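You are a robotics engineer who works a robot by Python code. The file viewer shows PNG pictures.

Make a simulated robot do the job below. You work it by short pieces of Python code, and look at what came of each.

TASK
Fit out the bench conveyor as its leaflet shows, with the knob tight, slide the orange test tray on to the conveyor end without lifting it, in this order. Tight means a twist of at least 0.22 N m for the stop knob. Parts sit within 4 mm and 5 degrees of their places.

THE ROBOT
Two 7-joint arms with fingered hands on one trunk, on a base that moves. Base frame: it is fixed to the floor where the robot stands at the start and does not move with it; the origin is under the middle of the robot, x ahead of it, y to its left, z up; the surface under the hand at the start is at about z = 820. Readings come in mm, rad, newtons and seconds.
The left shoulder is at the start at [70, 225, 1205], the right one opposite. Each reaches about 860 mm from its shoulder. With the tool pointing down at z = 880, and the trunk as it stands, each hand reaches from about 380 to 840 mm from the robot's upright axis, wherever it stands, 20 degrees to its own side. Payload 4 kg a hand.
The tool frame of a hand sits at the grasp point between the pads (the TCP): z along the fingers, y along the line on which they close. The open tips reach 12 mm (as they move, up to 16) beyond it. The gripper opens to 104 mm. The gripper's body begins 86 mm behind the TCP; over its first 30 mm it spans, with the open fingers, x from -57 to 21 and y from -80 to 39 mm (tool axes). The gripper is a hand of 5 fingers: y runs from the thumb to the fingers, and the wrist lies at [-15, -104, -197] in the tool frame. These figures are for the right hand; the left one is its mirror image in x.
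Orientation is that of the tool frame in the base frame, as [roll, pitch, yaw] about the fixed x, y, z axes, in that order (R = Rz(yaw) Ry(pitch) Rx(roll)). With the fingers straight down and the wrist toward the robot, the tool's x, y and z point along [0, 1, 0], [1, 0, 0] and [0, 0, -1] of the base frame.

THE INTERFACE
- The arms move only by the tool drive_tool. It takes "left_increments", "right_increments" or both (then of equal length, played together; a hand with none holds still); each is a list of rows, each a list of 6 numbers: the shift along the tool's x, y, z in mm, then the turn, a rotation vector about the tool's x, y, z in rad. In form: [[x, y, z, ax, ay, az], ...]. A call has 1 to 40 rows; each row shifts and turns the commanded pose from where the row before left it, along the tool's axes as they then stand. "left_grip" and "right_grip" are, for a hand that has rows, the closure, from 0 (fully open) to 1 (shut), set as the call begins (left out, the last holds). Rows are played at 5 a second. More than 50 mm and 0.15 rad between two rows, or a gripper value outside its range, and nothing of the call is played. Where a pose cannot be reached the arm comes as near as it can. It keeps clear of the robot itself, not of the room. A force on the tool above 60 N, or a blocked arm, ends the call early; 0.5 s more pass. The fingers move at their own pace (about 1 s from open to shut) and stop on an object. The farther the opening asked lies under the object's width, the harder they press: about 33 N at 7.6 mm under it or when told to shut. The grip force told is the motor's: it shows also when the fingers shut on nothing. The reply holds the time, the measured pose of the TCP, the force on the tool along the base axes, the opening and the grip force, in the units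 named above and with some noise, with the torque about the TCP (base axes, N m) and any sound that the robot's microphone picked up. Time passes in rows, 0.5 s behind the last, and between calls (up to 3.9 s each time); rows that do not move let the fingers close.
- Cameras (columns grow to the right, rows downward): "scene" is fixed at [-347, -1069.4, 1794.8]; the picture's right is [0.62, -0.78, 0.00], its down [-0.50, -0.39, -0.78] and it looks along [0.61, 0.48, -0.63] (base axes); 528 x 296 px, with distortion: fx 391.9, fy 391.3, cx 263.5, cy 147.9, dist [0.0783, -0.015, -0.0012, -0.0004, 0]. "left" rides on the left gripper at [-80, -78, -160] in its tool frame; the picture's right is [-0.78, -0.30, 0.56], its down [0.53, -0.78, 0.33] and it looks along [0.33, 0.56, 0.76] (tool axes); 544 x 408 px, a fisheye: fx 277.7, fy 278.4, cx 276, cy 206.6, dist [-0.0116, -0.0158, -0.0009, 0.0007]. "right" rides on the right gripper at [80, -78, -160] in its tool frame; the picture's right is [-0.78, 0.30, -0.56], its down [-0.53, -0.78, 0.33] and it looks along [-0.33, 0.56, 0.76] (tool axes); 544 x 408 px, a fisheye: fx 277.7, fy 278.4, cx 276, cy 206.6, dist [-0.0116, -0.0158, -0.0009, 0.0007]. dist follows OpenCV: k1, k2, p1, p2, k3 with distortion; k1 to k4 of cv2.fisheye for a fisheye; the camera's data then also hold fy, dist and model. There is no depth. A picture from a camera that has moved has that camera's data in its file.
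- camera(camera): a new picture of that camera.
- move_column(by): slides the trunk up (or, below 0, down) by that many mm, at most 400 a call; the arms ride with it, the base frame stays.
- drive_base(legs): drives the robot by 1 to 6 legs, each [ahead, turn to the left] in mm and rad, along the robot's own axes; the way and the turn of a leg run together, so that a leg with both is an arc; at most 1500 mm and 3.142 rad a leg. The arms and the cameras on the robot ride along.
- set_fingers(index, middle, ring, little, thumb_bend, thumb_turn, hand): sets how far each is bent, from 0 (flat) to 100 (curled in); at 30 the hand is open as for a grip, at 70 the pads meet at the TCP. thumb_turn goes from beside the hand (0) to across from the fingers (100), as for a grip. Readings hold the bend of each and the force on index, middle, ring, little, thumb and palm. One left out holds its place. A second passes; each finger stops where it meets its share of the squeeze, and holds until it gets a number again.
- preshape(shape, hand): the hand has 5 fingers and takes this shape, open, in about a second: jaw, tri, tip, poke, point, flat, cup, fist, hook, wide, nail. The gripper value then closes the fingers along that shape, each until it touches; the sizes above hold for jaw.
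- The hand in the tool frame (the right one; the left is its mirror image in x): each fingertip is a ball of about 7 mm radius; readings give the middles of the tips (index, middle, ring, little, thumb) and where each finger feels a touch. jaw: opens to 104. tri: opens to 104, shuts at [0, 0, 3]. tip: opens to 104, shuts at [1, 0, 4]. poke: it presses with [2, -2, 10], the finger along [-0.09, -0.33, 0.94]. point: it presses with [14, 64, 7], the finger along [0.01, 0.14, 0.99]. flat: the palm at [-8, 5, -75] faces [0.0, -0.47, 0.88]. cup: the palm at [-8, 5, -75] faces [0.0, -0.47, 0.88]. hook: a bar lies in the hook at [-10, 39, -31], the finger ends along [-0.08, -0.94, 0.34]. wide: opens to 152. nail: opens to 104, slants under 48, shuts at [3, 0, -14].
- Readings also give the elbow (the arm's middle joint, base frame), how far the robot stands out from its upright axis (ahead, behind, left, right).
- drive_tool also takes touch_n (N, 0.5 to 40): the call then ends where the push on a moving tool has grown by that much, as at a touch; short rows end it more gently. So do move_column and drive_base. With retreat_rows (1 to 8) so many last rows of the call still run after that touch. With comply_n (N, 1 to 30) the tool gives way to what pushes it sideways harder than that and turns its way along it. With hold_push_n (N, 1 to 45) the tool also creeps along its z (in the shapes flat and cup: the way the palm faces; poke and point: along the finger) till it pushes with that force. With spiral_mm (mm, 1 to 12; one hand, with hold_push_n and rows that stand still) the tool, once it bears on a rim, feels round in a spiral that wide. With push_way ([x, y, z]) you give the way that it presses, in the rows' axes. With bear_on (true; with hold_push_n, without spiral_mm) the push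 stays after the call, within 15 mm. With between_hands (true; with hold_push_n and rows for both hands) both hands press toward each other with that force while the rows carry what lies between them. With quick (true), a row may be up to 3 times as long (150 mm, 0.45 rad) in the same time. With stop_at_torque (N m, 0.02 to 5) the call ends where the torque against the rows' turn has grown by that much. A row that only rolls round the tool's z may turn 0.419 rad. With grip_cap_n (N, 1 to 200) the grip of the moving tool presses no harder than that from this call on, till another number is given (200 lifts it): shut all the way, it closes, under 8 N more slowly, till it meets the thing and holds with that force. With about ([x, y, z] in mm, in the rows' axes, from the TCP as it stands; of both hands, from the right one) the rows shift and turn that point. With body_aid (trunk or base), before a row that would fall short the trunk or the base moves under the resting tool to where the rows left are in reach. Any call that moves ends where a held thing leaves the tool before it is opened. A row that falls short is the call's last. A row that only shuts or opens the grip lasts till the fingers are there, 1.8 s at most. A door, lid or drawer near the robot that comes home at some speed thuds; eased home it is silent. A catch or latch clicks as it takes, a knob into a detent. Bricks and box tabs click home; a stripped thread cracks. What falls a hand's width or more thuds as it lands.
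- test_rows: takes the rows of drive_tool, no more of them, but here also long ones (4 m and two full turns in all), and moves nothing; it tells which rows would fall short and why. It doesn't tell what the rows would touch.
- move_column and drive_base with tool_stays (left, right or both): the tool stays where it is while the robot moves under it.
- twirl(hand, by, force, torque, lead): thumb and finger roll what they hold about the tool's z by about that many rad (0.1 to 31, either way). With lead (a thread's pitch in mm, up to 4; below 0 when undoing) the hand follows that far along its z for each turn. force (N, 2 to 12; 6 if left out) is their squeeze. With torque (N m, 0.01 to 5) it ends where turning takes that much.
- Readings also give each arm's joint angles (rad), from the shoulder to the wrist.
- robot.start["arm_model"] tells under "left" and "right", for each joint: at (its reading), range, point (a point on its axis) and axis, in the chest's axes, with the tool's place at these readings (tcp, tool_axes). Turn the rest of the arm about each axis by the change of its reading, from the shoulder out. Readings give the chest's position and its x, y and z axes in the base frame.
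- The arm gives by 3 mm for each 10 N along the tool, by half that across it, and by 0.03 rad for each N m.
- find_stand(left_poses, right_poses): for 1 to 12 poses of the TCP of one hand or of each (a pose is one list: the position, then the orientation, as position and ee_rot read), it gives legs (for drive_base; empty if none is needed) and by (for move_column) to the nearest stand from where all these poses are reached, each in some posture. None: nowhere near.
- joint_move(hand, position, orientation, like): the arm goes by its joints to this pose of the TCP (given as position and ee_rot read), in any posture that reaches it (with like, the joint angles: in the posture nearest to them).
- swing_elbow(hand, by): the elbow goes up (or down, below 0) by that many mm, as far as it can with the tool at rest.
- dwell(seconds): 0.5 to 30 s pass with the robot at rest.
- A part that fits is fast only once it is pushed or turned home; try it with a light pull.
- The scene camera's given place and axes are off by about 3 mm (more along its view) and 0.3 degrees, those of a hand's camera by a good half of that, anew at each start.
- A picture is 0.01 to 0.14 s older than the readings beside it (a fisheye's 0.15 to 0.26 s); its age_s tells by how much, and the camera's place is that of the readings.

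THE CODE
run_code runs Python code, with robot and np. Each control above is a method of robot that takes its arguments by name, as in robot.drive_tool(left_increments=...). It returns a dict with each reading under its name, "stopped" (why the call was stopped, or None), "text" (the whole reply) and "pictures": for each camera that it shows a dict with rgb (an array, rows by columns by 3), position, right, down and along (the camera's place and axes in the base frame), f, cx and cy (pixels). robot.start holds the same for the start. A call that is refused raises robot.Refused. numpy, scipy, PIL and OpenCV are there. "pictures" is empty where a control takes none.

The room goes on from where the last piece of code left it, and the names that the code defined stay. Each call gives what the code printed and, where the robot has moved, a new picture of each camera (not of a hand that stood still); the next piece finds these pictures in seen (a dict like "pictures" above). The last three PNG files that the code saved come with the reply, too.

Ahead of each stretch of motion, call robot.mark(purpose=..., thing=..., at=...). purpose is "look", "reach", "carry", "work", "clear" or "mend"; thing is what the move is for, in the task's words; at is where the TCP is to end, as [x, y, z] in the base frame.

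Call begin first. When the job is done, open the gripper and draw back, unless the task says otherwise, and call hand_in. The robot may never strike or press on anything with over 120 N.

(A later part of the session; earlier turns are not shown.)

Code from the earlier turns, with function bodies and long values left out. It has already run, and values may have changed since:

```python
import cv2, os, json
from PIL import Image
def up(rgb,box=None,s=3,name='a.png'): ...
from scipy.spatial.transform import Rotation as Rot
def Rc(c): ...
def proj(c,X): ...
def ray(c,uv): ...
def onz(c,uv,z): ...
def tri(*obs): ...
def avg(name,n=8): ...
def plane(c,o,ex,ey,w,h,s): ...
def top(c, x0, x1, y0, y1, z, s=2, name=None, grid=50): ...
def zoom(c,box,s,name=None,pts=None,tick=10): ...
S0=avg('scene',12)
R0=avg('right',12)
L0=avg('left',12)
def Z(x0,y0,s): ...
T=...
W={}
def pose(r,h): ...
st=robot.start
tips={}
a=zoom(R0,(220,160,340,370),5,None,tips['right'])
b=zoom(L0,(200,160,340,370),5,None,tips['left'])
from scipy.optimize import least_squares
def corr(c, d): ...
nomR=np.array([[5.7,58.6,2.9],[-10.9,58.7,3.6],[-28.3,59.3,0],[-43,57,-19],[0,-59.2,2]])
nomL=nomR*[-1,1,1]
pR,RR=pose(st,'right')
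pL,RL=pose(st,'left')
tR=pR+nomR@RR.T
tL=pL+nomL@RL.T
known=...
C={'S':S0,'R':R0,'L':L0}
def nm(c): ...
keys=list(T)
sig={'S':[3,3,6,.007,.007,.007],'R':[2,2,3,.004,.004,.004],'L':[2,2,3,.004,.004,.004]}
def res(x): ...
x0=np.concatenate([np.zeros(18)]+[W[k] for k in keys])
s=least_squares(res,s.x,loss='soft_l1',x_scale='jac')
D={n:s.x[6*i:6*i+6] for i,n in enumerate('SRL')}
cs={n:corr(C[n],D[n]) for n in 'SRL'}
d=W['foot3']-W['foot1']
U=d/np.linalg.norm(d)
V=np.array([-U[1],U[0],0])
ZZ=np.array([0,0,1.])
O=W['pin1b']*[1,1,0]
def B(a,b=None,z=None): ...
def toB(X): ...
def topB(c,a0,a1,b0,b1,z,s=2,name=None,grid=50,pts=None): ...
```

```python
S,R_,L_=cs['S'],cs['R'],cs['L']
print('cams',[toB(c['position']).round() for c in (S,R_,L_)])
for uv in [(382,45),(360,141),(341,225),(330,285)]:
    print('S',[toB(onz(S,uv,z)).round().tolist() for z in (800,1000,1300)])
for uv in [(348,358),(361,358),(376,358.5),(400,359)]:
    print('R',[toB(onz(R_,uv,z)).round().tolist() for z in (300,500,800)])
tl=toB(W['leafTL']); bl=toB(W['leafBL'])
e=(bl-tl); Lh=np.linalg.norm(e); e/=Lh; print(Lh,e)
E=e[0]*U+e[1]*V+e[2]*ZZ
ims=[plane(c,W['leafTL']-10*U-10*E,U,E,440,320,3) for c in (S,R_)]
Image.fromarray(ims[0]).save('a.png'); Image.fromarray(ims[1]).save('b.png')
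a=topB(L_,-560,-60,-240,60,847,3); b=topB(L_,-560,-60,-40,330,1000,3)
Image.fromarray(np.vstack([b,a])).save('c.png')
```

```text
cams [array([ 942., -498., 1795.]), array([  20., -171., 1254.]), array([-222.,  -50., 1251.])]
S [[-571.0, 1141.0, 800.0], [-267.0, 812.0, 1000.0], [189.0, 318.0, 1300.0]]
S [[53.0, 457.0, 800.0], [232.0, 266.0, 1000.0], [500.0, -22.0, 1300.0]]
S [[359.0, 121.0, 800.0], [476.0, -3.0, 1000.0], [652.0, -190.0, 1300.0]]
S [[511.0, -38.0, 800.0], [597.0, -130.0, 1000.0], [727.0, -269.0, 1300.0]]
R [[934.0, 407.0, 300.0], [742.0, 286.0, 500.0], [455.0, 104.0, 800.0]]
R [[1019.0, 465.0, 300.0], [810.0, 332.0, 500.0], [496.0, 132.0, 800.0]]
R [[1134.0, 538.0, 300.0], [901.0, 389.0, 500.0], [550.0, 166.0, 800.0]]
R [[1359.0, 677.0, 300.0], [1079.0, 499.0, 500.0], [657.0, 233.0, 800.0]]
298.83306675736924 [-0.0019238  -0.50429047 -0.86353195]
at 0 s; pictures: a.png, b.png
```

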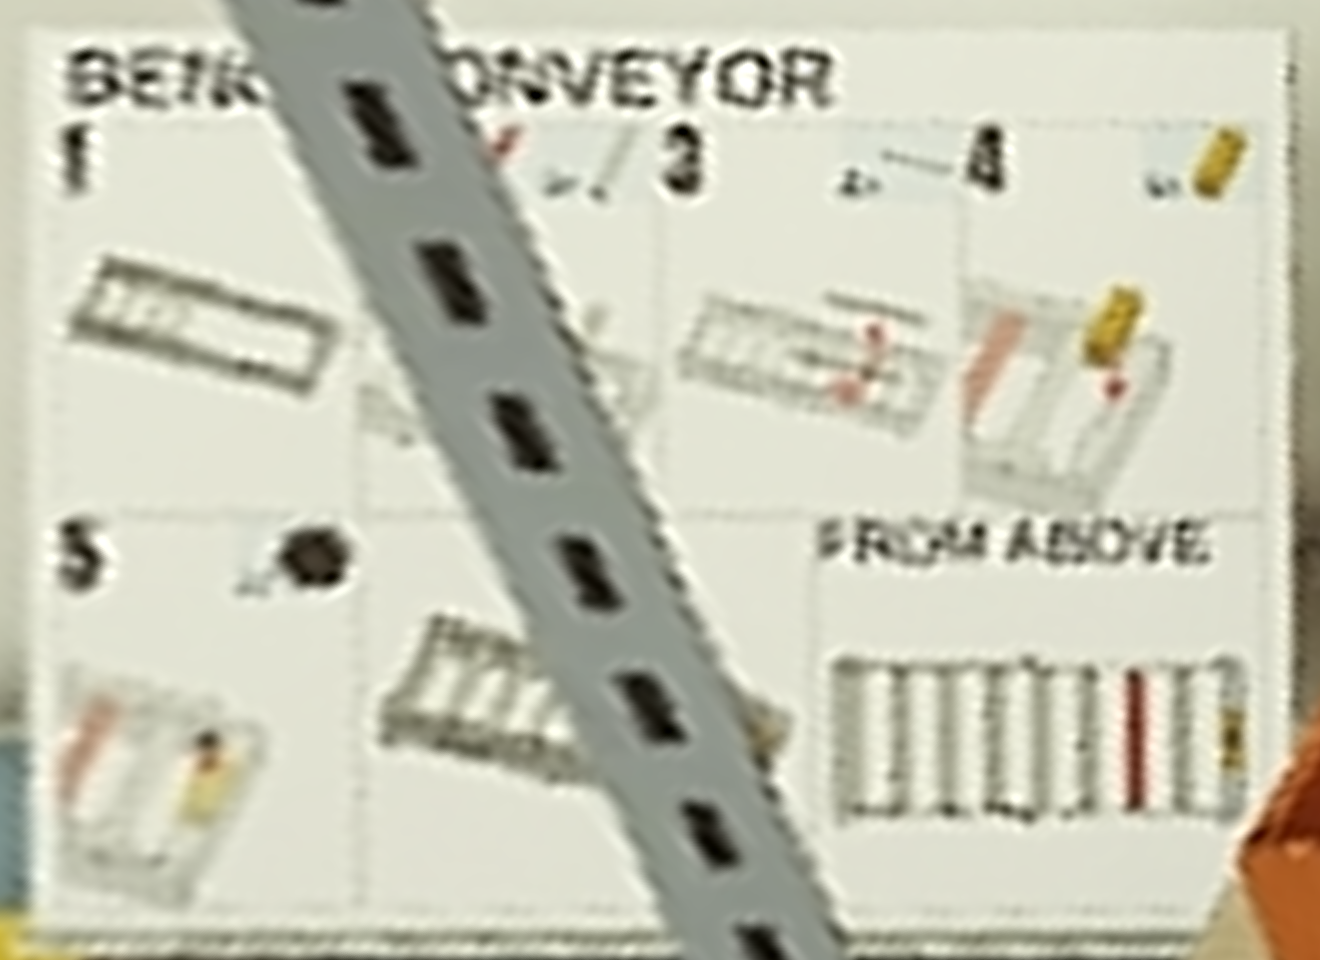

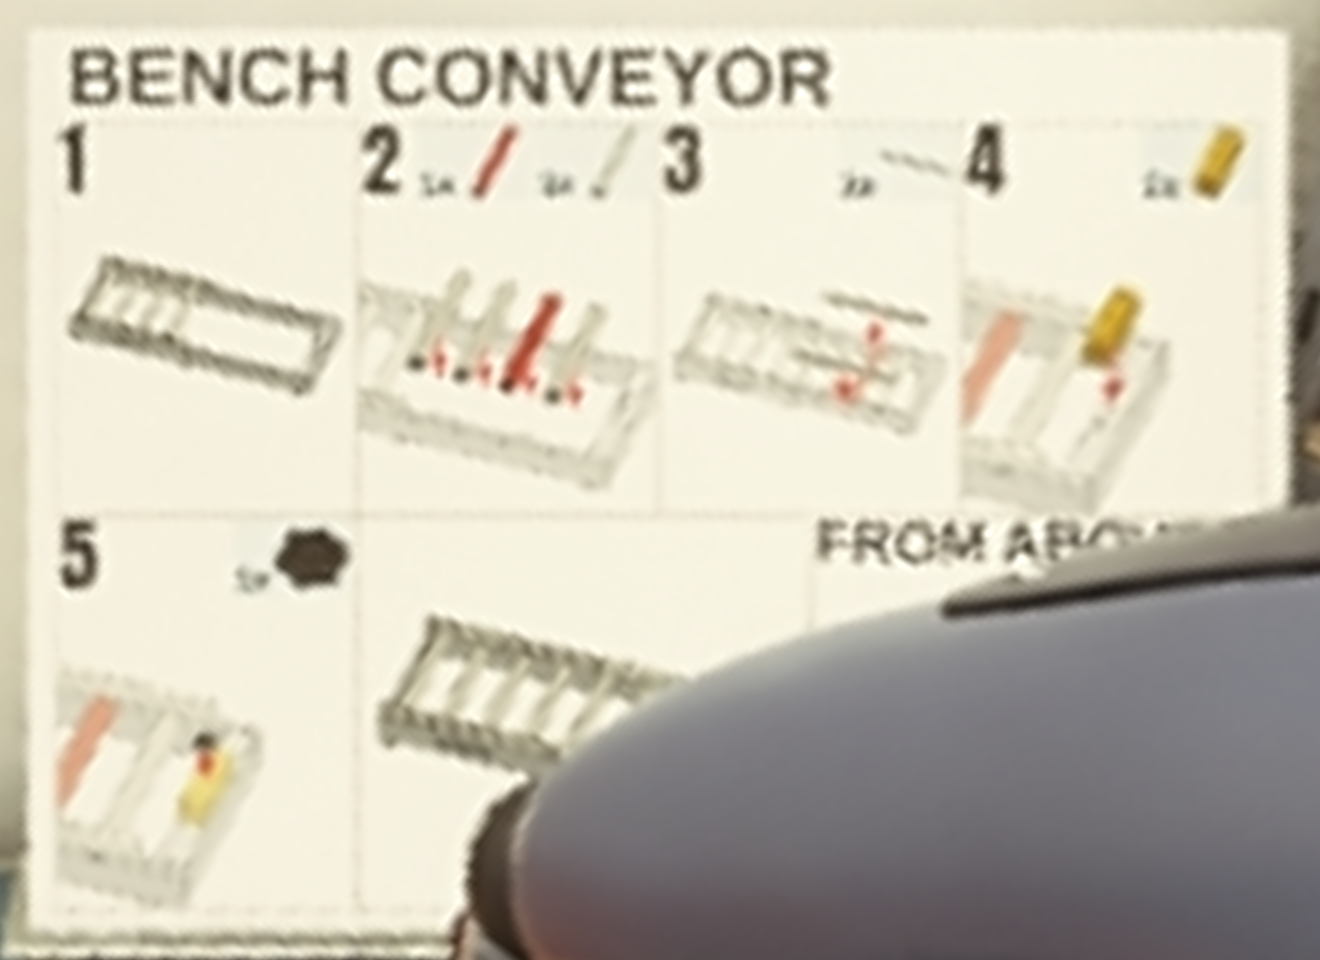

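```python
a=topB(L_,-560,-60,-240,60,847,3,'a.png',grid=25); b=topB(L_,-560,-40,-40,330,1000,2.5,'b.png')
def ona(c,uv,a):
    r=ray(c,uv); o=np.array(c['position']); t=(a-toB(o)[0])/(r@U); return toB(o+r*t).round()
def onb(c,uv,b):
    r=ray(c,uv); o=np.array(c['position']); t=(b-toB(o)[1])/(r@V); return toB(o+r*t).round()
for n,uv in [('midshelf corner',(355,196)),('mid left edge',(392,173)),('top',(385,25)),('top2',(470,0))]:
    print(n,ona(S,uv,405))
print('R post2',[ona(R_,uv,405) for uv in [(470,217),(500,206),(540,192)]])
print('table corner',toB(onz(S,(254.5,272),821)).round(), 'leg',onb(S,(265,280),-190))
print('trunk corner',[onz(S,(62,166),z).round() for z in (900,950,1000,1050)])
print('trunk corner2',[onz(S,(110,138),z).round() for z in (900,950,1000,1050)])
print('base front',[onz(S,(178,278),z).round() for z in (150,200,250,300)])
zoom(S,(320,0,528,296),4,'c.png',tick=20)
```

```text
midshelf corner [405. 104. 986.]
mid left edge [ 405.  233. 1015.]
top [ 405.   80. 1484.]
top2 [ 405.  316. 1488.]
R post2 [array([ 405.,  483., 1073.]), array([ 405.,  478., 1167.]), array([ 405.,  461., 1289.])]
table corner [ 385. -208.  821.] leg [ 413. -190.  808.]
trunk corner [array([ 14.,  58., 900.]), array([ -6.,  -5., 950.]), array([ -27.,  -68., 1000.]), array([ -47., -131., 1050.])]
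trunk corner2 [array([201.,  64., 900.]), array([170.,   1., 950.]), array([ 140.,  -63., 1000.]), array([ 109., -126., 1050.])]
base front [array([ 222., -127.,  150.]), array([ 204., -155.,  200.]), array([ 187., -184.,  250.]), array([ 170., -213.,  300.])]
at 0 s; pictures: a.png, b.png, c.png
```

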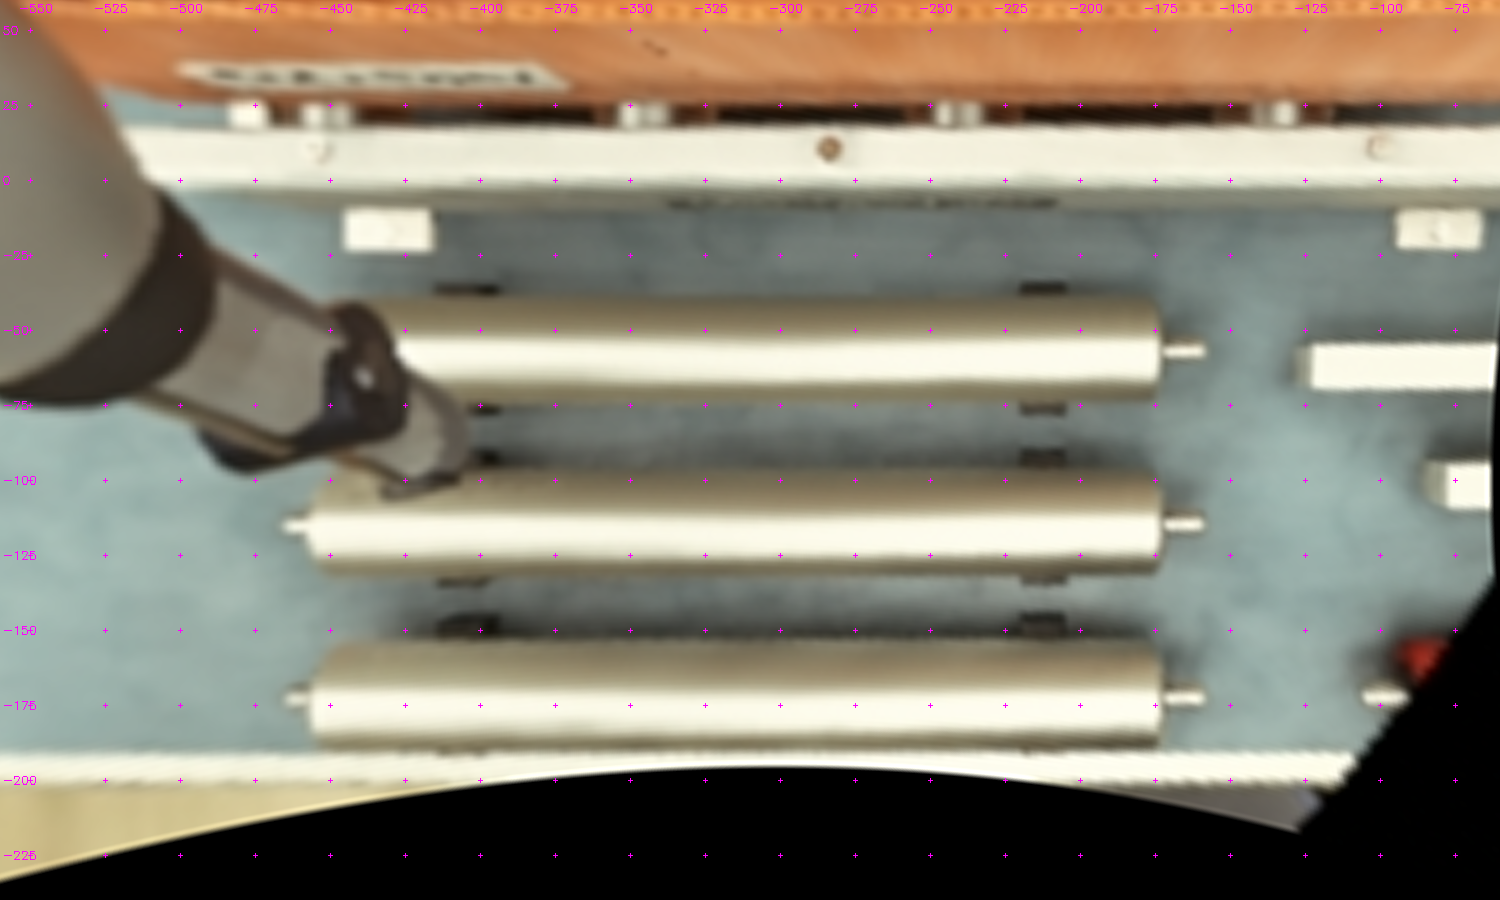

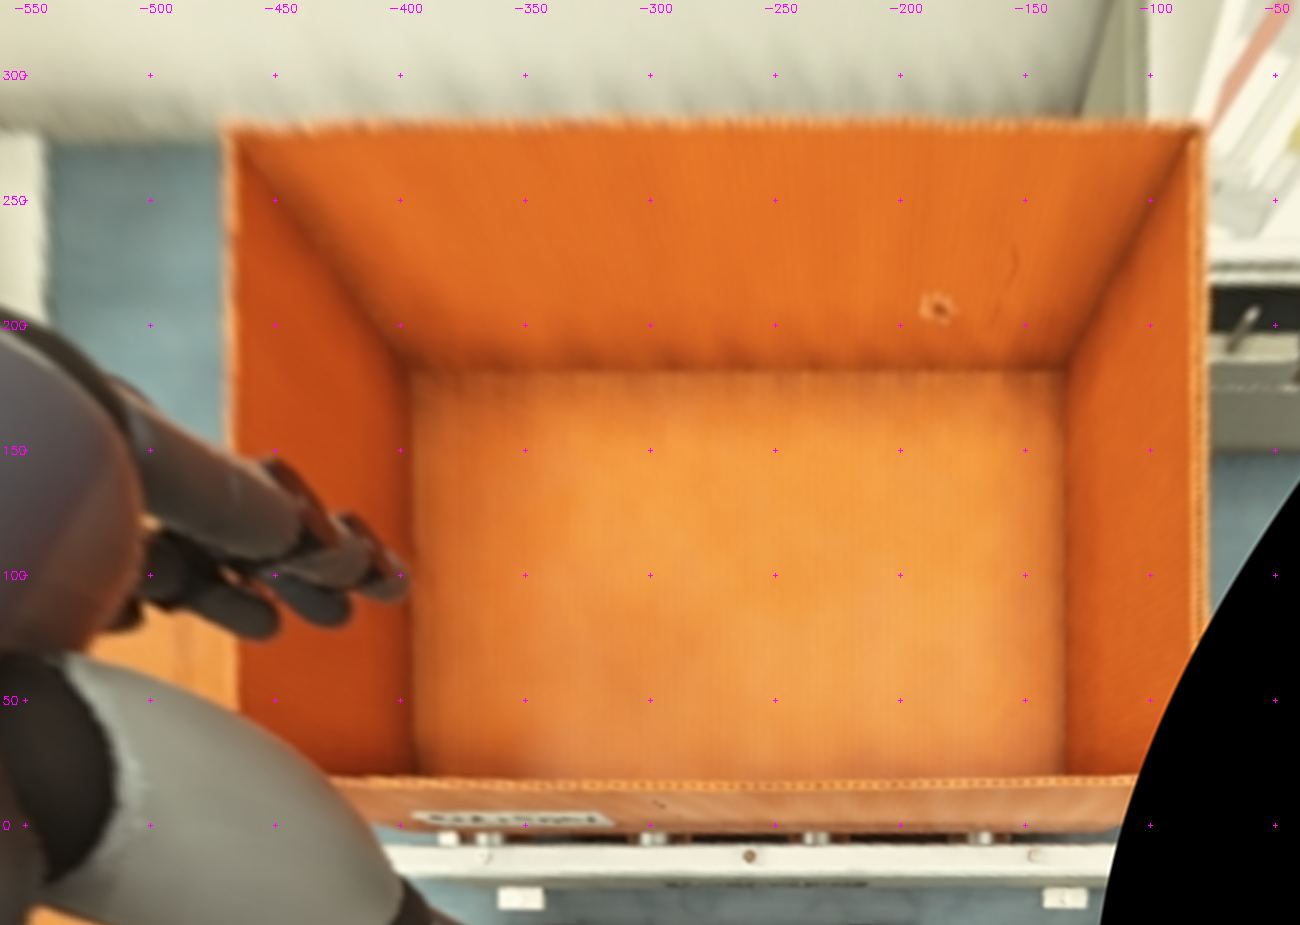

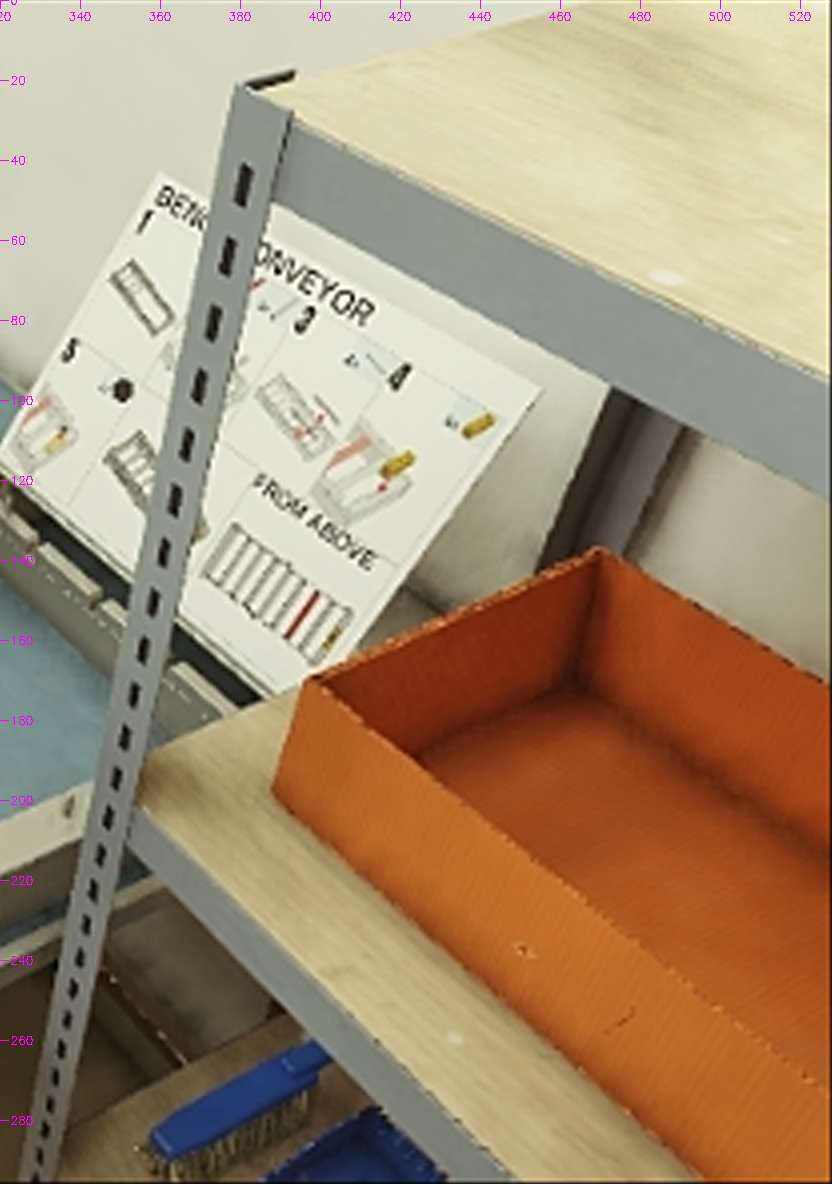

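```python
AM={h:{k:np.array(v,float) for k,v in st['arm_model'][h].items()} for h in ('left','right')}
def rod(a,t):
    K=np.array([[0,-a[2],a[1]],[a[2],0,-a[0]],[-a[1],a[0],0]]); return np.eye(3)+np.sin(t)*K+(1-np.cos(t))*K@K
for h in AM: AM[h]['axis']/=np.linalg.norm(AM[h]['axis'],axis=1)[:,None]
def fk(h,q):
    m=AM[h]; R=np.eye(3); t=np.zeros(3); pts=[]; ax=[]
    for i in range(7):
        pts.append(R@m['point'][i]+t); ax.append(R@m['axis'][i])
        Ri=rod(m['axis'][i],q[i]-m['at'][i]); ti=m['point'][i]-Ri@m['point'][i]
        t=R@ti+t; R=R@Ri
    return R@m['tcp']+t,R@m['tool_axes'].T,np.array(pts),np.array(ax)
def ik(h,p,R,q0,it=60,null=0.0):
    m=AM[h]; lo,hi=m['range'][:,0]+.03,m['range'][:,1]-.03; q=np.clip(np.array(q0,float),lo,hi); mid=(lo+hi)/2
    for k in range(it):
        pp,RR,pts,ax=fk(h,q)
        e=np.concatenate([(p-pp)/300,Rot.from_matrix(R@RR.T).as_rotvec()])
        if np.linalg.norm(e)<1e-3 and (null==0 or k>8): break
        J=np.vstack([np.cross(ax,pp-pts).T/300,ax.T])
        w=np.ones(7)
        for _ in range(2):
            Jw=J*w; Ji=Jw.T@np.linalg.inv(Jw@Jw.T+1e-3*np.eye(6)); dq=Ji@e
            if null and k<8:
                x=(q-mid)/((hi-lo)/2); dq+=(np.eye(7)-Ji@Jw)@(-null*x**3*w)
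            bad=((q+dq<lo)|(q+dq>hi))&(w>0)
            if not bad.any(): break
            w[bad]=0
        dq*=min(1,0.4/np.abs(dq).max()); q=np.clip(q+dq,lo,hi)
    pp,RR,pts,ax=fk(h,q)
    err=np.linalg.norm(p-pp)+300*np.linalg.norm(Rot.from_matrix(R@RR.T).as_rotvec())
    return q,err
BM=np.array([U,V,ZZ]).T   # bench->base
def ori(yaw=0,tilt=0,roll=0):
    # bench axes. yaw 0: tool y=+b; +90: tool y=-a. tilt>0: fingers point outward along y (wrist lower). roll about tool y
    R0_=np.array([[-1,0,0],[0,1,0],[0,0,-1.]]).T
    return BM@Rot.from_euler('z',yaw,degrees=True).as_matrix()@R0_@Rot.from_euler('x',-tilt,degrees=True).as_matrix()@Rot.from_euler('y',roll,degrees=True).as_matrix()
print((BM.T@ori(0,30)).round(2)); print((BM.T@ori(90,45)).round(2))
for h in AM:
    p,R,pts,ax=fk(h,AM[h]['at']); print(h,np.linalg.norm(pts[3]-pts[1]),np.linalg.norm(pts[5]-pts[3]),R.T@(pts[5]-p),R.T@ax[6])
def eul(R): return Rot.from_matrix(R).as_euler('xyz').tolist()
def PS(a,b,z,yaw=0,tilt=0,roll=0): return B(a,b,z).tolist()+eul(ori(yaw,tilt,roll))
steel=[PS(-312,-172,847,0,25),PS(-312,-57,847,0,25)]
slots=[PS(-46,146,881,90,45),PS(47,146,881,90,0),PS(234,146,881,90,-15)]
for n,kw in [('steel+slots',dict(right_poses=steel+slots)),('red+slot3',dict(right_poses=[PS(48,-173,847),PS(140,146,881,90,0)])),('all',dict(right_poses=steel+slots+[PS(48,-173,847)])),
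   ('rails',dict(right_poses=[PS(102,-102,838),PS(118,292,905,0,15)])),('railA',dict(right_poses=[PS(57,-62,838,180),PS(118,-1,905)]))]:
    r=robot.find_stand(**kw); print(n,r['text'])
```

```text
[[-1.   -0.    0.  ]
 [-0.    0.87  0.5 ]
 [ 0.    0.5  -0.87]]
[[-0.   -0.71 -0.71]
 [-1.    0.    0.  ]
 [ 0.    0.71 -0.71]]
left 330.6470474690497 310.647678246595 [  15.05012 -104.38179 -197.21346] [-1.99095460e-05 -6.01806436e-01 -7.98642017e-01]
right 330.6010889274263 310.62430684027294 [ -15.06034 -104.43784 -197.22835] [8.00997481e-05 6.01758597e-01 7.98678128e-01]
steel+slots legs: [[0.0, -0.464], [167.7, 0.0], [0.0, 0.464]]
by: 0.0
red+slot3 legs: [[0.0, -0.785], [212.1, 0.0], [0.0, 0.785]]
by: 100.0
all legs: [[0.0, -0.321], [237.2, 0.0], [0.0, 0.583]]
by: 0.0
rails legs: [[150.0, 0.0]]
by: 0.0
railA legs: []
by: 0.0
at 0 s; pictures: scene
```

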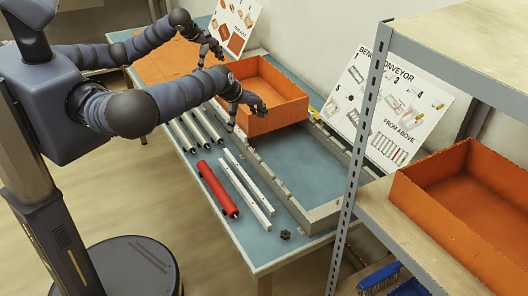

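```python
Z0={}
for h in AM:
    p,R,pts,ax=fk(h,np.zeros(7)); Z0[h]=dict(p=p,R=R,pts=pts,ax=ax); print(h,p.round(),R.round(2).tolist(),pts.round().tolist(),ax.round(2).tolist())
    q4=np.linspace(0.15,2.6,200); Sx=pts[1]
    w=np.array([rod(ax[3],t)@(pts[5]-pts[3])+pts[3]-Sx for t in q4]); Z0[h].update(q4=q4,w=w,d=np.linalg.norm(w,axis=1),wt=R.T@(pts[5]-p))
def dec3(Rm,a1,a2,a3):
    # R=Ra1(t1)Ra2(t2)Ra3(t3), a2 normal to a1,a3 ; returns two branches
    v=Rm@a3; c=v@a1
    A=a1@a3; Bq=a1@np.cross(a2,a3); ph=np.arctan2(Bq,A); ac=np.arccos(np.clip(c/np.hypot(A,Bq),-1,1))
    out=[]
    for t2 in (ph+ac,ph-ac):
        R2=Rot.from_rotvec(t2[:,None]*a2).as_matrix(); u=R2@a3
        up=u-np.outer(u@a1,a1); vp=v-np.outer(v@a1,a1)
        t1=np.arctan2(np.cross(up,vp)@a1,(up*vp).sum(1))
        R1=Rot.from_rotvec(t1[:,None]*a1).as_matrix()
        R3=np.transpose(R1@R2,(0,2,1))@Rm; x=R3@a2
        t3=np.arctan2(np.cross(a2,x)@a3,x@a2)
        out.append(np.stack([t1,(t2+np.pi)%(2*np.pi)-np.pi,t3],1))
    return out
PH=np.radians(np.arange(-180,180,5.))
def postures(h,p,R):
    # p,R in chest frame. returns q (n,7), elbow(n,3), wrist, margin(n), swivel index
    z=Z0[h]; Sx=z['pts'][1]; Wc=p+R@z['wt']; d=np.linalg.norm(Wc-Sx)
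    if d>z['d'].max() or d<z['d'].min(): return None
    q4=np.interp(-d,-z['d'],z['q4']); R4=rod(z['ax'][3],q4); w0=R4@(z['pts'][5]-z['pts'][3])+z['pts'][3]-Sx
    n=(Wc-Sx)/d; e0=z['pts'][3]-Sx; n0=w0/np.linalg.norm(w0); m0=e0-n0*(e0@n0); m0/=np.linalg.norm(m0)
    m=np.array([0,0,-1.])+n*n[2]; m/=np.linalg.norm(m)
    Ra=np.array([n,m,np.cross(n,m)]).T@np.array([n0,m0,np.cross(n0,m0)])
    Rs=Rot.from_rotvec(PH[:,None]*n).as_matrix()@Ra
    Rw=np.transpose(Rs@R4,(0,2,1))@R@z['R'].T
    rg=AM[h]['range']; Q=[]
    for s_ in dec3(Rs,*z['ax'][:3]):
        for w_ in dec3(Rw,*z['ax'][4:]): Q.append(np.hstack([s_,np.full((len(PH),1),q4),w_]))
    Q=np.vstack(Q); mg=np.minimum(Q-rg[:,0],rg[:,1]-Q); mg[:,3]=rg[3,1]-Q[:,3]
    El=np.tile(Rs@e0+Sx,(4,1))
    return Q,El,Wc,mg.min(1),d
p,R,_,_=fk('right',AM['right']['at']); Q,El,Wc,mg,d=postures('right',p,R); i=np.argmin(np.abs(Q-AM['right']['at']).sum(1)); print(Q[i].round(2),AM['right']['at'],El[i],mg[i])
BOX={'table':([-1300,-215,780],[385,480,821]),'near':([-480,-8,821],[362,6,891]),'far':([-480,285,821],[362,300,891]),'fixN':([-480,-8,891],[-68,6,920]),'fixF':([-480,285,891],[-68,300,920]),
'end':([315,-8,821],[362,300,891]),'tray':([-470,17,897],[-77,280,1000]),'post':([395,55,0],[440,100,1500]),'shelf':([395,55,940],[1200,490,1000]),'shtray':([420,130,1000],[900,450,1105]),'shtop':([395,55,1430],[1200,490,1490]),'wall':([-1500,480,0],[1500,600,2500])}
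def dbox(P,lo,hi):
    q=np.maximum(np.array(lo)-P,P-np.array(hi)); return np.linalg.norm(np.maximum(q,0),axis=-1)+np.minimum(q.max(-1),0)
def denv(P,skip=(),names=False):
    ds={k:dbox(P,*v) for k,v in BOX.items() if k not in skip}
    Pl=np.stack([P[...,0],(P[...,1]-319)*.504+(P[...,2]-916)*.8635,-(P[...,1]-319)*.8635+(P[...,2]-916)*.504],-1)
    ds['leaf']=dbox(Pl,[-58,-8,-150],[364,300,3])
    return ds if names else np.min(list(ds.values()),0)
def chest(stand):
    a,b,psi,dz=stand; f=np.array([-np.sin(np.radians(psi)),np.cos(np.radians(psi)),0]); l=np.array([-f[1],f[0],0])
    return np.array([a,b,1205+dz]),np.array([f,l,[0,0,1]]).T   # in bench axes
def best(h,stand,pb,Rw,full=False):
    c,Rch=chest(stand); r=postures(h,Rch.T@(np.array(pb,float)-c),Rch.T@BM.T@Rw)
    if r is None: return (-9,None,None,None) 
    Q,El,Wc,mg,d=r; Sx=Z0[h]['pts'][1]; t=np.linspace(0,1,6)[:,None,None]
    fa=El+(Wc-El)*t; ua=Sx+(El-Sx)*(0.5+t/2)
    cl=np.minimum((denv(fa@Rch.T+c)-50).min(0),(denv(ua@Rch.T+c)-60).min(0))
    sf=np.minimum((dbox(fa,[-140,-140,-230],[140,140,350])-50).min(0),(dbox(ua,[-140,-140,-230],[140,140,350])-55).min(0))
    sc=np.minimum.reduce([mg/0.3,cl/40,sf/30,np.full(len(mg),(638-d)/35)])
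    if full: return sc,Q,El@Rch.T+c,d
    i=np.argmax(np.minimum(sc,1.5)+0.01*(sc>1.5)*mg); return sc[i],Q[i],El[i]@Rch.T+c,d
jobs={'st3':((-312,-172,847),ori(0,25)),'st1':((-312,-57,847),ori(0,25)),'s1':((-46,146,881),ori(90,42)),'s2':((47,146,881),ori(90,0)),'s3':((140,146,881),ori(90,0)),'s4':((234,146,881),ori(90,-15)),'red':((48,-173,847),ori(0,-10))}
import itertools,time
t0=time.time(); out=[]
for stand in itertools.product(range(-200,101,50),(-560,-520,-480,-440,-400),(0,15,30,45),(0,80)):
    sc=[best('right',stand,*j)[0] for j in jobs.values()]; out.append((min(sc),min(sc[:-1]),stand,np.round(sc,1)))
for o in sorted(out,key=lambda o:-o[0])[:8]: print(o)
print()
for o in sorted(out,key=lambda o:-o[1])[:8]: print(o)
print(time.time()-t0)
```

```text
left [  35.  210. -860.] [[0.0, 0.8, -0.6], [1.0, -0.0, -0.0], [-0.0, -0.6, -0.8]] [[70.0, 155.0, 0.0], [70.0, 225.0, -0.0], [70.0, 225.0, -99.0], [90.0, 225.0, -330.0], [70.0, 225.0, -429.0], [70.0, 225.0, -640.0], [70.0, 225.0, -695.0]] [[0.0, -1.0, 0.0], [1.0, 0.0, 0.0], [-0.0, 0.0, 1.0], [0.0, -1.0, 0.0], [-0.0, 0.0, 1.0], [0.0, -1.0, 0.0], [0.0, 0.0, 1.0]]
right [  35. -210. -860.] [[0.0, 0.8, -0.6], [1.0, -0.0, -0.0], [-0.0, -0.6, -0.8]] [[70.0, -155.0, 0.0], [70.0, -225.0, 0.0], [70.0, -225.0, -99.0], [90.0, -225.0, -330.0], [70.0, -225.0, -429.0], [70.0, -225.0, -640.0], [70.0, -225.0, -695.0]] [[0.0, -1.0, 0.0], [-1.0, 0.0, -0.0], [0.0, -0.0, -1.0], [-0.0, -1.0, 0.0], [0.0, -0.0, -1.0], [-0.0, -1.0, 0.0], [0.0, -0.0, -1.0]]
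[ 0.59  2.2  -0.63  2.26  1.76 -0.68  0.41] [ 0.58469  2.20138 -0.62518  2.26369  1.76208 -0.68085  0.40945] [ -18.85839196 -498.29792219  163.14155472] 0.24939248635293731
(np.float64(0.617061695597352), np.float64(0.617061695597352), (100, -560, 45, 80), array([0.6, 1. , 0.8, 1.6, 1.6, 1.8, 0.6]))
(np.float64(0.46432450536718556), np.float64(0.7095752180680037), (-200, -400, 45, 80), array([0.7, 0.9, 2. , 2.4, 2.5, 1.9, 0.5]))
(np.float64(0.43138078651954626), np.float64(0.843486082421462), (-200, -480, 45, 80), array([0.8, 1.4, 1.1, 2.8, 1.5, 1. , 0.4]))
(np.float64(0.4142744261684787), np.float64(0.7797142625019319), (-200, -440, 45, 80), array([0.8, 1. , 1.9, 2.6, 2.3, 1.8, 0.4]))
(np.float64(0.36709274990690915), np.float64(0.6927397133773715), (50, -560, 45, 80), array([0.7, 1.4, 0.8, 2.2, 1.5, 1.7, 0.4]))
(np.float64(0.3404817624081145), np.float64(0.3404817624081145), (100, -520, 45, 80), array([0.3, 1. , 1.6, 1.5, 1.5, 1.7, 0.5]))
(np.float64(0.2992983002100514), np.float64(0.2992983002100514), (0, -520, 30, 80), array([0.3, 1. , 1. , 2.2, 1.5, 1.9, 0.3]))
(np.float64(0.24116804095464833), np.float64(0.7929968125555661), (-150, -520, 45, 80), array([1.1, 1.6, 0.8, 2.5, 1.4, 1. , 0.2]))

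(np.float64(0.15149353127769477), np.float64(0.9601164034902756), (-150, -480, 45, 80), array([1. , 1.4, 1.7, 2.9, 2.3, 1.9, 0.2]))
(np.float64(0.22675587342682046), np.float64(0.8783323918749465), (-200, -480, 30, 80), array([0.9, 1.5, 0.9, 2.6, 1.5, 1.1, 0.2]))
(np.float64(0.06342135137929214), np.float64(0.8537530270350402), (-100, -520, 45, 80), array([0.9, 1.5, 1.2, 2.6, 2. , 1.7, 0.1]))
(np.float64(0.43138078651954626), np.float64(0.843486082421462), (-200, -480, 45, 80), array([0.8, 1.4, 1.1, 2.8, 1.5, 1. , 0.4]))
(np.float64(0.04860556290039823), np.float64(0.8111031921942313), (-150, -480, 30, 80), array([0.8, 1.4, 1.3, 3.1, 2.1, 1.6, 0. ]))
(np.float64(0.24116804095464833), np.float64(0.7929968125555661), (-150, -520, 45, 80), array([1.1, 1.6, 0.8, 2.5, 1.4, 1. , 0.2]))
(np.float64(0.1009273058486245), np.float64(0.7797142625019319), (-200, -440, 15, 80), array([0.8, 1.3, 1.1, 2.8, 1.8, 1.5, 0.1]))
(np.float64(0.1446231511304809), np.float64(0.7797142625019319), (-200, -440, 30, 80), array([0.8, 1.2, 1.8, 3.6, 2.4, 1.8, 0.1]))
19.104378700256348
at 0 s; pictures: none, as the robot has not moved
```

```python
s0=(-183,-583,22.4)
for dz in (0,50,100):
    print('red from here dz',dz,[(t,round(best('right',s0+(dz,),(48,-173,847),ori(0,t))[0],1)) for t in (-30,-20,-10,0,10)])
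jobs2=dict(jobs); jobs2.update({'rB':((102,-102,838),ori(0,10)),'rA':((57,-62,838),ori(0,10)),'rA180':((57,-62,838),ori(180,-10)),'near':((118,-1,908),ori(0,10)),'near180':((118,-1,908),ori(180,-10)),'far':((118,292,908),ori(0,10)),
 'stop':((-147,356,850),ori(0,-25)),'stopP':((338,146,915),ori(-90,-20)),'stopP2':((338,146,915),ori(90,-35)),'knob':((322,-69,830),ori(0)),'knobP':((338,146,940),ori(-20))})
print(list(jobs2))
for f in (100,130,160,190):
  for dz in (0,50,100):
    stand=(-183-f*.381,-583+f*.9245,22.4,dz)
    print(f,dz,' '.join('%s %.1f'%(k,max(-1,best('right',stand,*j)[0])) for k,j in jobs2.items()))
```

```text
red from here dz 0 [(-30, np.float64(0.8)), (-20, np.float64(0.4)), (-10, np.float64(0.1)), (0, np.float64(-0.0)), (10, np.float64(-0.1))]
red from here dz 50 [(-30, np.float64(1.1)), (-20, np.float64(0.8)), (-10, np.float64(0.5)), (0, np.float64(0.4)), (10, np.float64(0.4))]
red from here dz 100 [(-30, np.float64(1.5)), (-20, np.float64(1.2)), (-10, np.float64(0.9)), (0, np.float64(0.9)), (10, np.float64(0.9))]
['st3', 'st1', 's1', 's2', 's3', 's4', 'red', 'rB', 'rA', 'rA180', 'near', 'near180', 'far', 'stop', 'stopP', 'stopP2', 'knob', 'knobP']
100 0 st3 -1.0 st1 0.7 s1 1.2 s2 2.5 s3 1.4 s4 0.9 red -1.0 rB 0.3 rA 0.3 rA180 1.8 near 0.6 near180 2.1 far 2.8 stop -1.0 stopP 1.1 stopP2 0.6 knob 2.1 knobP 0.7
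100 50 st3 -0.1 st1 1.4 s1 0.6 s2 2.1 s3 1.0 s4 0.6 red 0.1 rB 0.8 rA 0.7 rA180 2.0 near 0.9 near180 1.4 far 2.5 stop -1.0 stopP 1.1 stopP2 0.4 knob 2.4 knobP 0.7
100 100 st3 1.4 st1 1.8 s1 -1.0 s2 1.6 s3 0.5 s4 0.2 red 0.5 rB 1.2 rA 1.2 rA180 2.0 near 1.3 near180 1.8 far 2.0 stop -1.0 stopP 0.8 stopP2 0.1 knob 2.9 knobP 0.7
130 0 st3 -1.0 st1 0.4 s1 1.8 s2 3.0 s3 1.9 s4 1.4 red -1.0 rB 0.3 rA 0.2 rA180 1.5 near 0.5 near180 2.1 far 3.5 stop -1.0 stopP 1.1 stopP2 1.1 knob 2.1 knobP 0.7
130 50 st3 -0.2 st1 1.0 s1 1.1 s2 2.7 s3 1.5 s4 1.1 red 0.0 rB 0.8 rA 0.7 rA180 1.8 near 0.8 near180 2.3 far 3.1 stop -1.0 stopP 1.1 stopP2 0.9 knob 2.4 knobP 0.7
130 100 st3 1.4 st1 1.6 s1 0.4 s2 2.1 s3 1.0 s4 0.6 red 0.5 rB 0.9 rA 1.2 rA180 2.0 near 1.2 near180 1.9 far 2.5 stop -1.0 stopP 1.1 stopP2 0.5 knob 2.9 knobP 0.7
160 0 st3 -1.0 st1 0.2 s1 2.2 s2 3.0 s3 2.3 s4 1.8 red -1.0 rB 0.3 rA 0.1 rA180 1.3 near 0.4 near180 2.0 far 3.4 stop -1.0 stopP 1.1 stopP2 1.4 knob 2.2 knobP 0.7
160 50 st3 -0.2 st1 0.6 s1 1.6 s2 3.2 s3 2.0 s4 1.5 red -0.0 rB 0.8 rA 0.6 rA180 1.6 near 0.7 near180 2.1 far 3.6 stop -1.0 stopP 1.1 stopP2 1.3 knob 2.5 knobP 0.7
160 100 st3 1.3 st1 1.4 s1 0.8 s2 2.7 s3 1.5 s4 1.0 red 0.5 rB 0.7 rA 1.1 rA180 2.0 near 1.1 near180 2.4 far 3.1 stop -1.0 stopP 1.1 stopP2 0.9 knob 2.7 knobP 0.7
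190 0 st3 -1.0 st1 -0.5 s1 2.2 s2 3.1 s3 2.6 s4 1.9 red -1.0 rB 0.4 rA 0.1 rA180 1.1 near 0.4 near180 1.7 far 3.1 stop 0.5 stopP 1.1 stopP2 1.4 knob 2.4 knobP 0.7
190 50 st3 -0.2 st1 0.2 s1 2.1 s2 3.4 s3 2.4 s4 1.8 red 0.0 rB 0.8 rA 0.6 rA180 1.4 near 0.7 near180 1.9 far 3.3 stop 0.2 stopP 1.1 stopP2 1.4 knob 2.5 knobP 0.7
190 100 st3 1.2 st1 1.4 s1 1.3 s2 3.2 s3 1.9 s4 1.4 red 0.5 rB 1.3 rA 1.1 rA180 1.8 near 1.0 near180 2.2 far 3.6 stop -1.0 stopP 1.1 stopP2 1.3 knob 2.6 knobP 0.7
at 0 s; pictures: none, as the robot has not moved
```

```python
stand=(-183-190*.381,-583+190*.9245,22.4,100)
print([(t,round(best('right',stand,(48,-173,847),ori(0,t))[0],1)) for t in (-30,-20,-10,0,10)])
last={}
def show(r,h='right'):
    global last
    last=r
    p,R=pose(r,h); Rb=BM.T@R
    print('t',r['time'],'stop',r['stopped'],h,'B',toB(p).round(1),'y',Rb[:,1].round(3),'z',Rb[:,2].round(3),'F',(BM.T@np.array(r[h+'_force'])).round(1),'M',(BM.T@np.array(r[h+'_moment'])).round(2),'w',r[h+'_width'],'g',r[h+'_grasp_force'],'q',r[h+'_joint angles'],'elb',toB(r[h+'_elbow']).round())
    ex=[l for l in r['text'].split('\n') if not any(l.startswith(s) for s in ('left_','right_','time','trunk t','robot x','stands','chest'))]
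    if ex: print('   ',ex)
robot.mark(purpose='reach',thing='steel roller',at=[571,-423,1195])
r=robot.move_column(by=100); show(r)
r=robot.drive_base(legs=[[190,0]]); show(r); print(r['text'])
```

```text
[(-30, np.float64(0.6)), (-20, np.float64(0.5)), (-10, np.float64(0.5)), (0, np.float64(0.7)), (10, np.float64(0.9))]
t 1.8 stop None right B [  65.6  -71.5 1194.2] y [-0.38   0.925 -0.002] z [-0.    -0.002 -1.   ] F [ 0.1  0.3 -0.1] M [-0.02  0.02  0.03] w 103.6 g 0.0 q [0.588, 2.199, -0.625, 2.262, 1.765, -0.686, 0.407] elb [ 289. -411. 1464.]
t 3.5 stop None right B [  -6.4  101.1 1196.4] y [-0.382  0.924  0.006] z [-0.001  0.006 -1.   ] F [ 0.7 -0.1 -0.7] M [ 0.03  0.01 -0.03] w 103.6 g 0.1 q [0.59, 2.201, -0.625, 2.262, 1.766, -0.688, 0.407] elb [ 217. -233. 1468.]
time: 3.5
left_position: [773.0, -85.0, 1192.4]
left_ee_rot: [3.137, 0.0, 1.569]
left_force: [-0.1, -0.4, 0.0]
left_moment: [0.03, -0.03, 0.02]
left_width: 103.8
left_grasp_force: 0.0
left_shape: jaw
left_bend: [30.0, 30.0, 30.0, 30.0, 30.0, 97.0]
left_finger forces: [0.0, 0.1, 0.0, 0.0, 0.0, 0.0]
left_fingertips: [[-5.6, 58.8, 2.7], [11.1, 58.9, 3.2], [28.5, 59.4, -0.3], [43.2, 56.8, -19.1], [0.5, -58.2, 2.3]]
left_joint angles: [1.272, -0.113, -0.894, 1.408, 0.435, -1.878, 0.963]
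left_elbow: [577.2, 172.1, 1220.1]
right_position: [567.7, -422.3, 1196.4]
right_ee_rot: [3.136, 0.001, 1.571]
right_force: [-0.4, -0.6, -0.7]
right_moment: [0.0, -0.03, -0.03]
right_width: 103.6
right_grasp_force: 0.1
right_shape: jaw
right_bend: [30.0, 30.0, 30.0, 30.0, 30.0, 97.0]
right_finger forces: [0.1, 0.1, 0.1, 0.0, 0.1, 0.0]
right_fingertips: [[5.7, 57.9, 2.8], [-10.6, 58.4, 3.7], [-28.3, 58.9, 0.0], [-42.6, 57.2, -19.2], [0.1, -59.2, 1.6]]
right_joint angles: [0.59, 2.201, -0.625, 2.262, 1.766, -0.688, 0.407]
right_elbow: [173.8, -500.9, 1468.3]
trunk travel left (down, up): [-799.0, 141.0]
robot x, y, heading: [190.2, -2.3, 0.001]
stands out: [659.0, 270.0, 308.0, 573.0]
chest position: [186.9, 0.5, 1303.9]
chest axes: [[1.0, -0.0002, 0.0032], [0.0002, 1.0, 0.0001], [-0.0032, -0.0001, 1.0]]
at 3 s; pictures: scene, right, left
```

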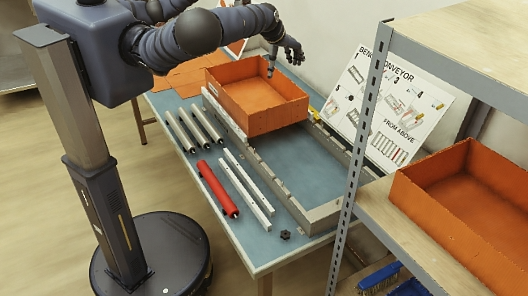

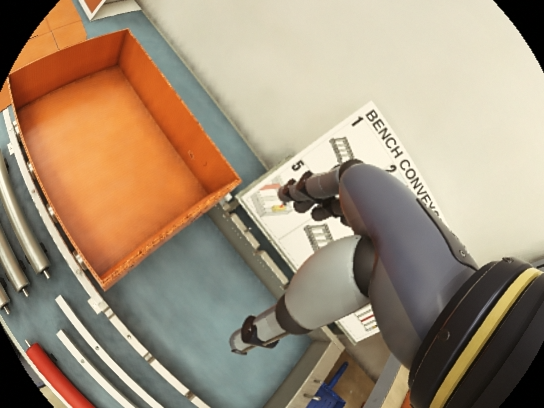

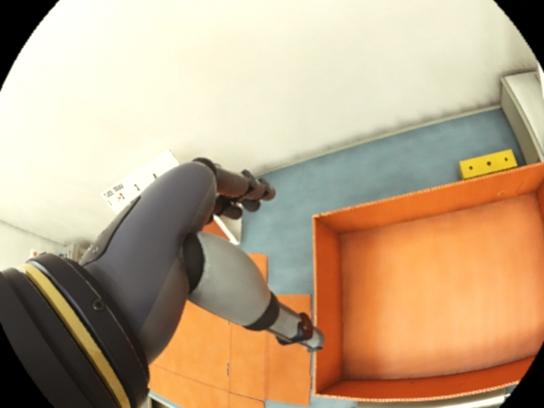

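```python
KEY={'scene':'S','right':'R','left':'L'}
def cam(name,n=6): return corr(avg(name,n),D[KEY[name]])
S1=cam('scene'); R1=cam('right'); L1=cam('left')
zoom(L1,(440,125,540,200),12,'a.png')
topB(R1,-200,450,-200,350,890.5,2.3,'b.png',pts=[(0,0),(-1.3,299),(338.5,108),(-46.5,-1),(47,-1),(140.5,-1),(234,-1)])
for uv in [(471,166.5),(489,163.5),(505,160)]: print([toB(onz(L1,uv,z)).round(1) for z in (845,855,865)])
print([toB(onz(S1,sc(322,371),z)).round(1) for z in (845,855,865)])
print(toB(L1['position']),toB(R1['position']))
```

```text
[array([-192.5,  369.7,  845. ]), array([-194.5,  364.9,  855. ]), array([-196.5,  360. ,  865. ])]
[array([-152.2,  366.9,  845. ]), array([-155. ,  362.1,  855. ]), array([-157.7,  357.4,  865. ])]
[array([-114.1,  366.1,  845. ]), array([-117.6,  361.3,  855. ]), array([-121.1,  356.6,  865. ])]
Traceback (most recent call last):
  File "code15", line 8, in <module>
    print([toB(onz(S1,sc(322,371),z)).round(1) for z in (845,855,865)])
                      ~~^^^^^^^^^
TypeError: 'list' object is not callable
at 3 s; pictures: a.png, b.png
```

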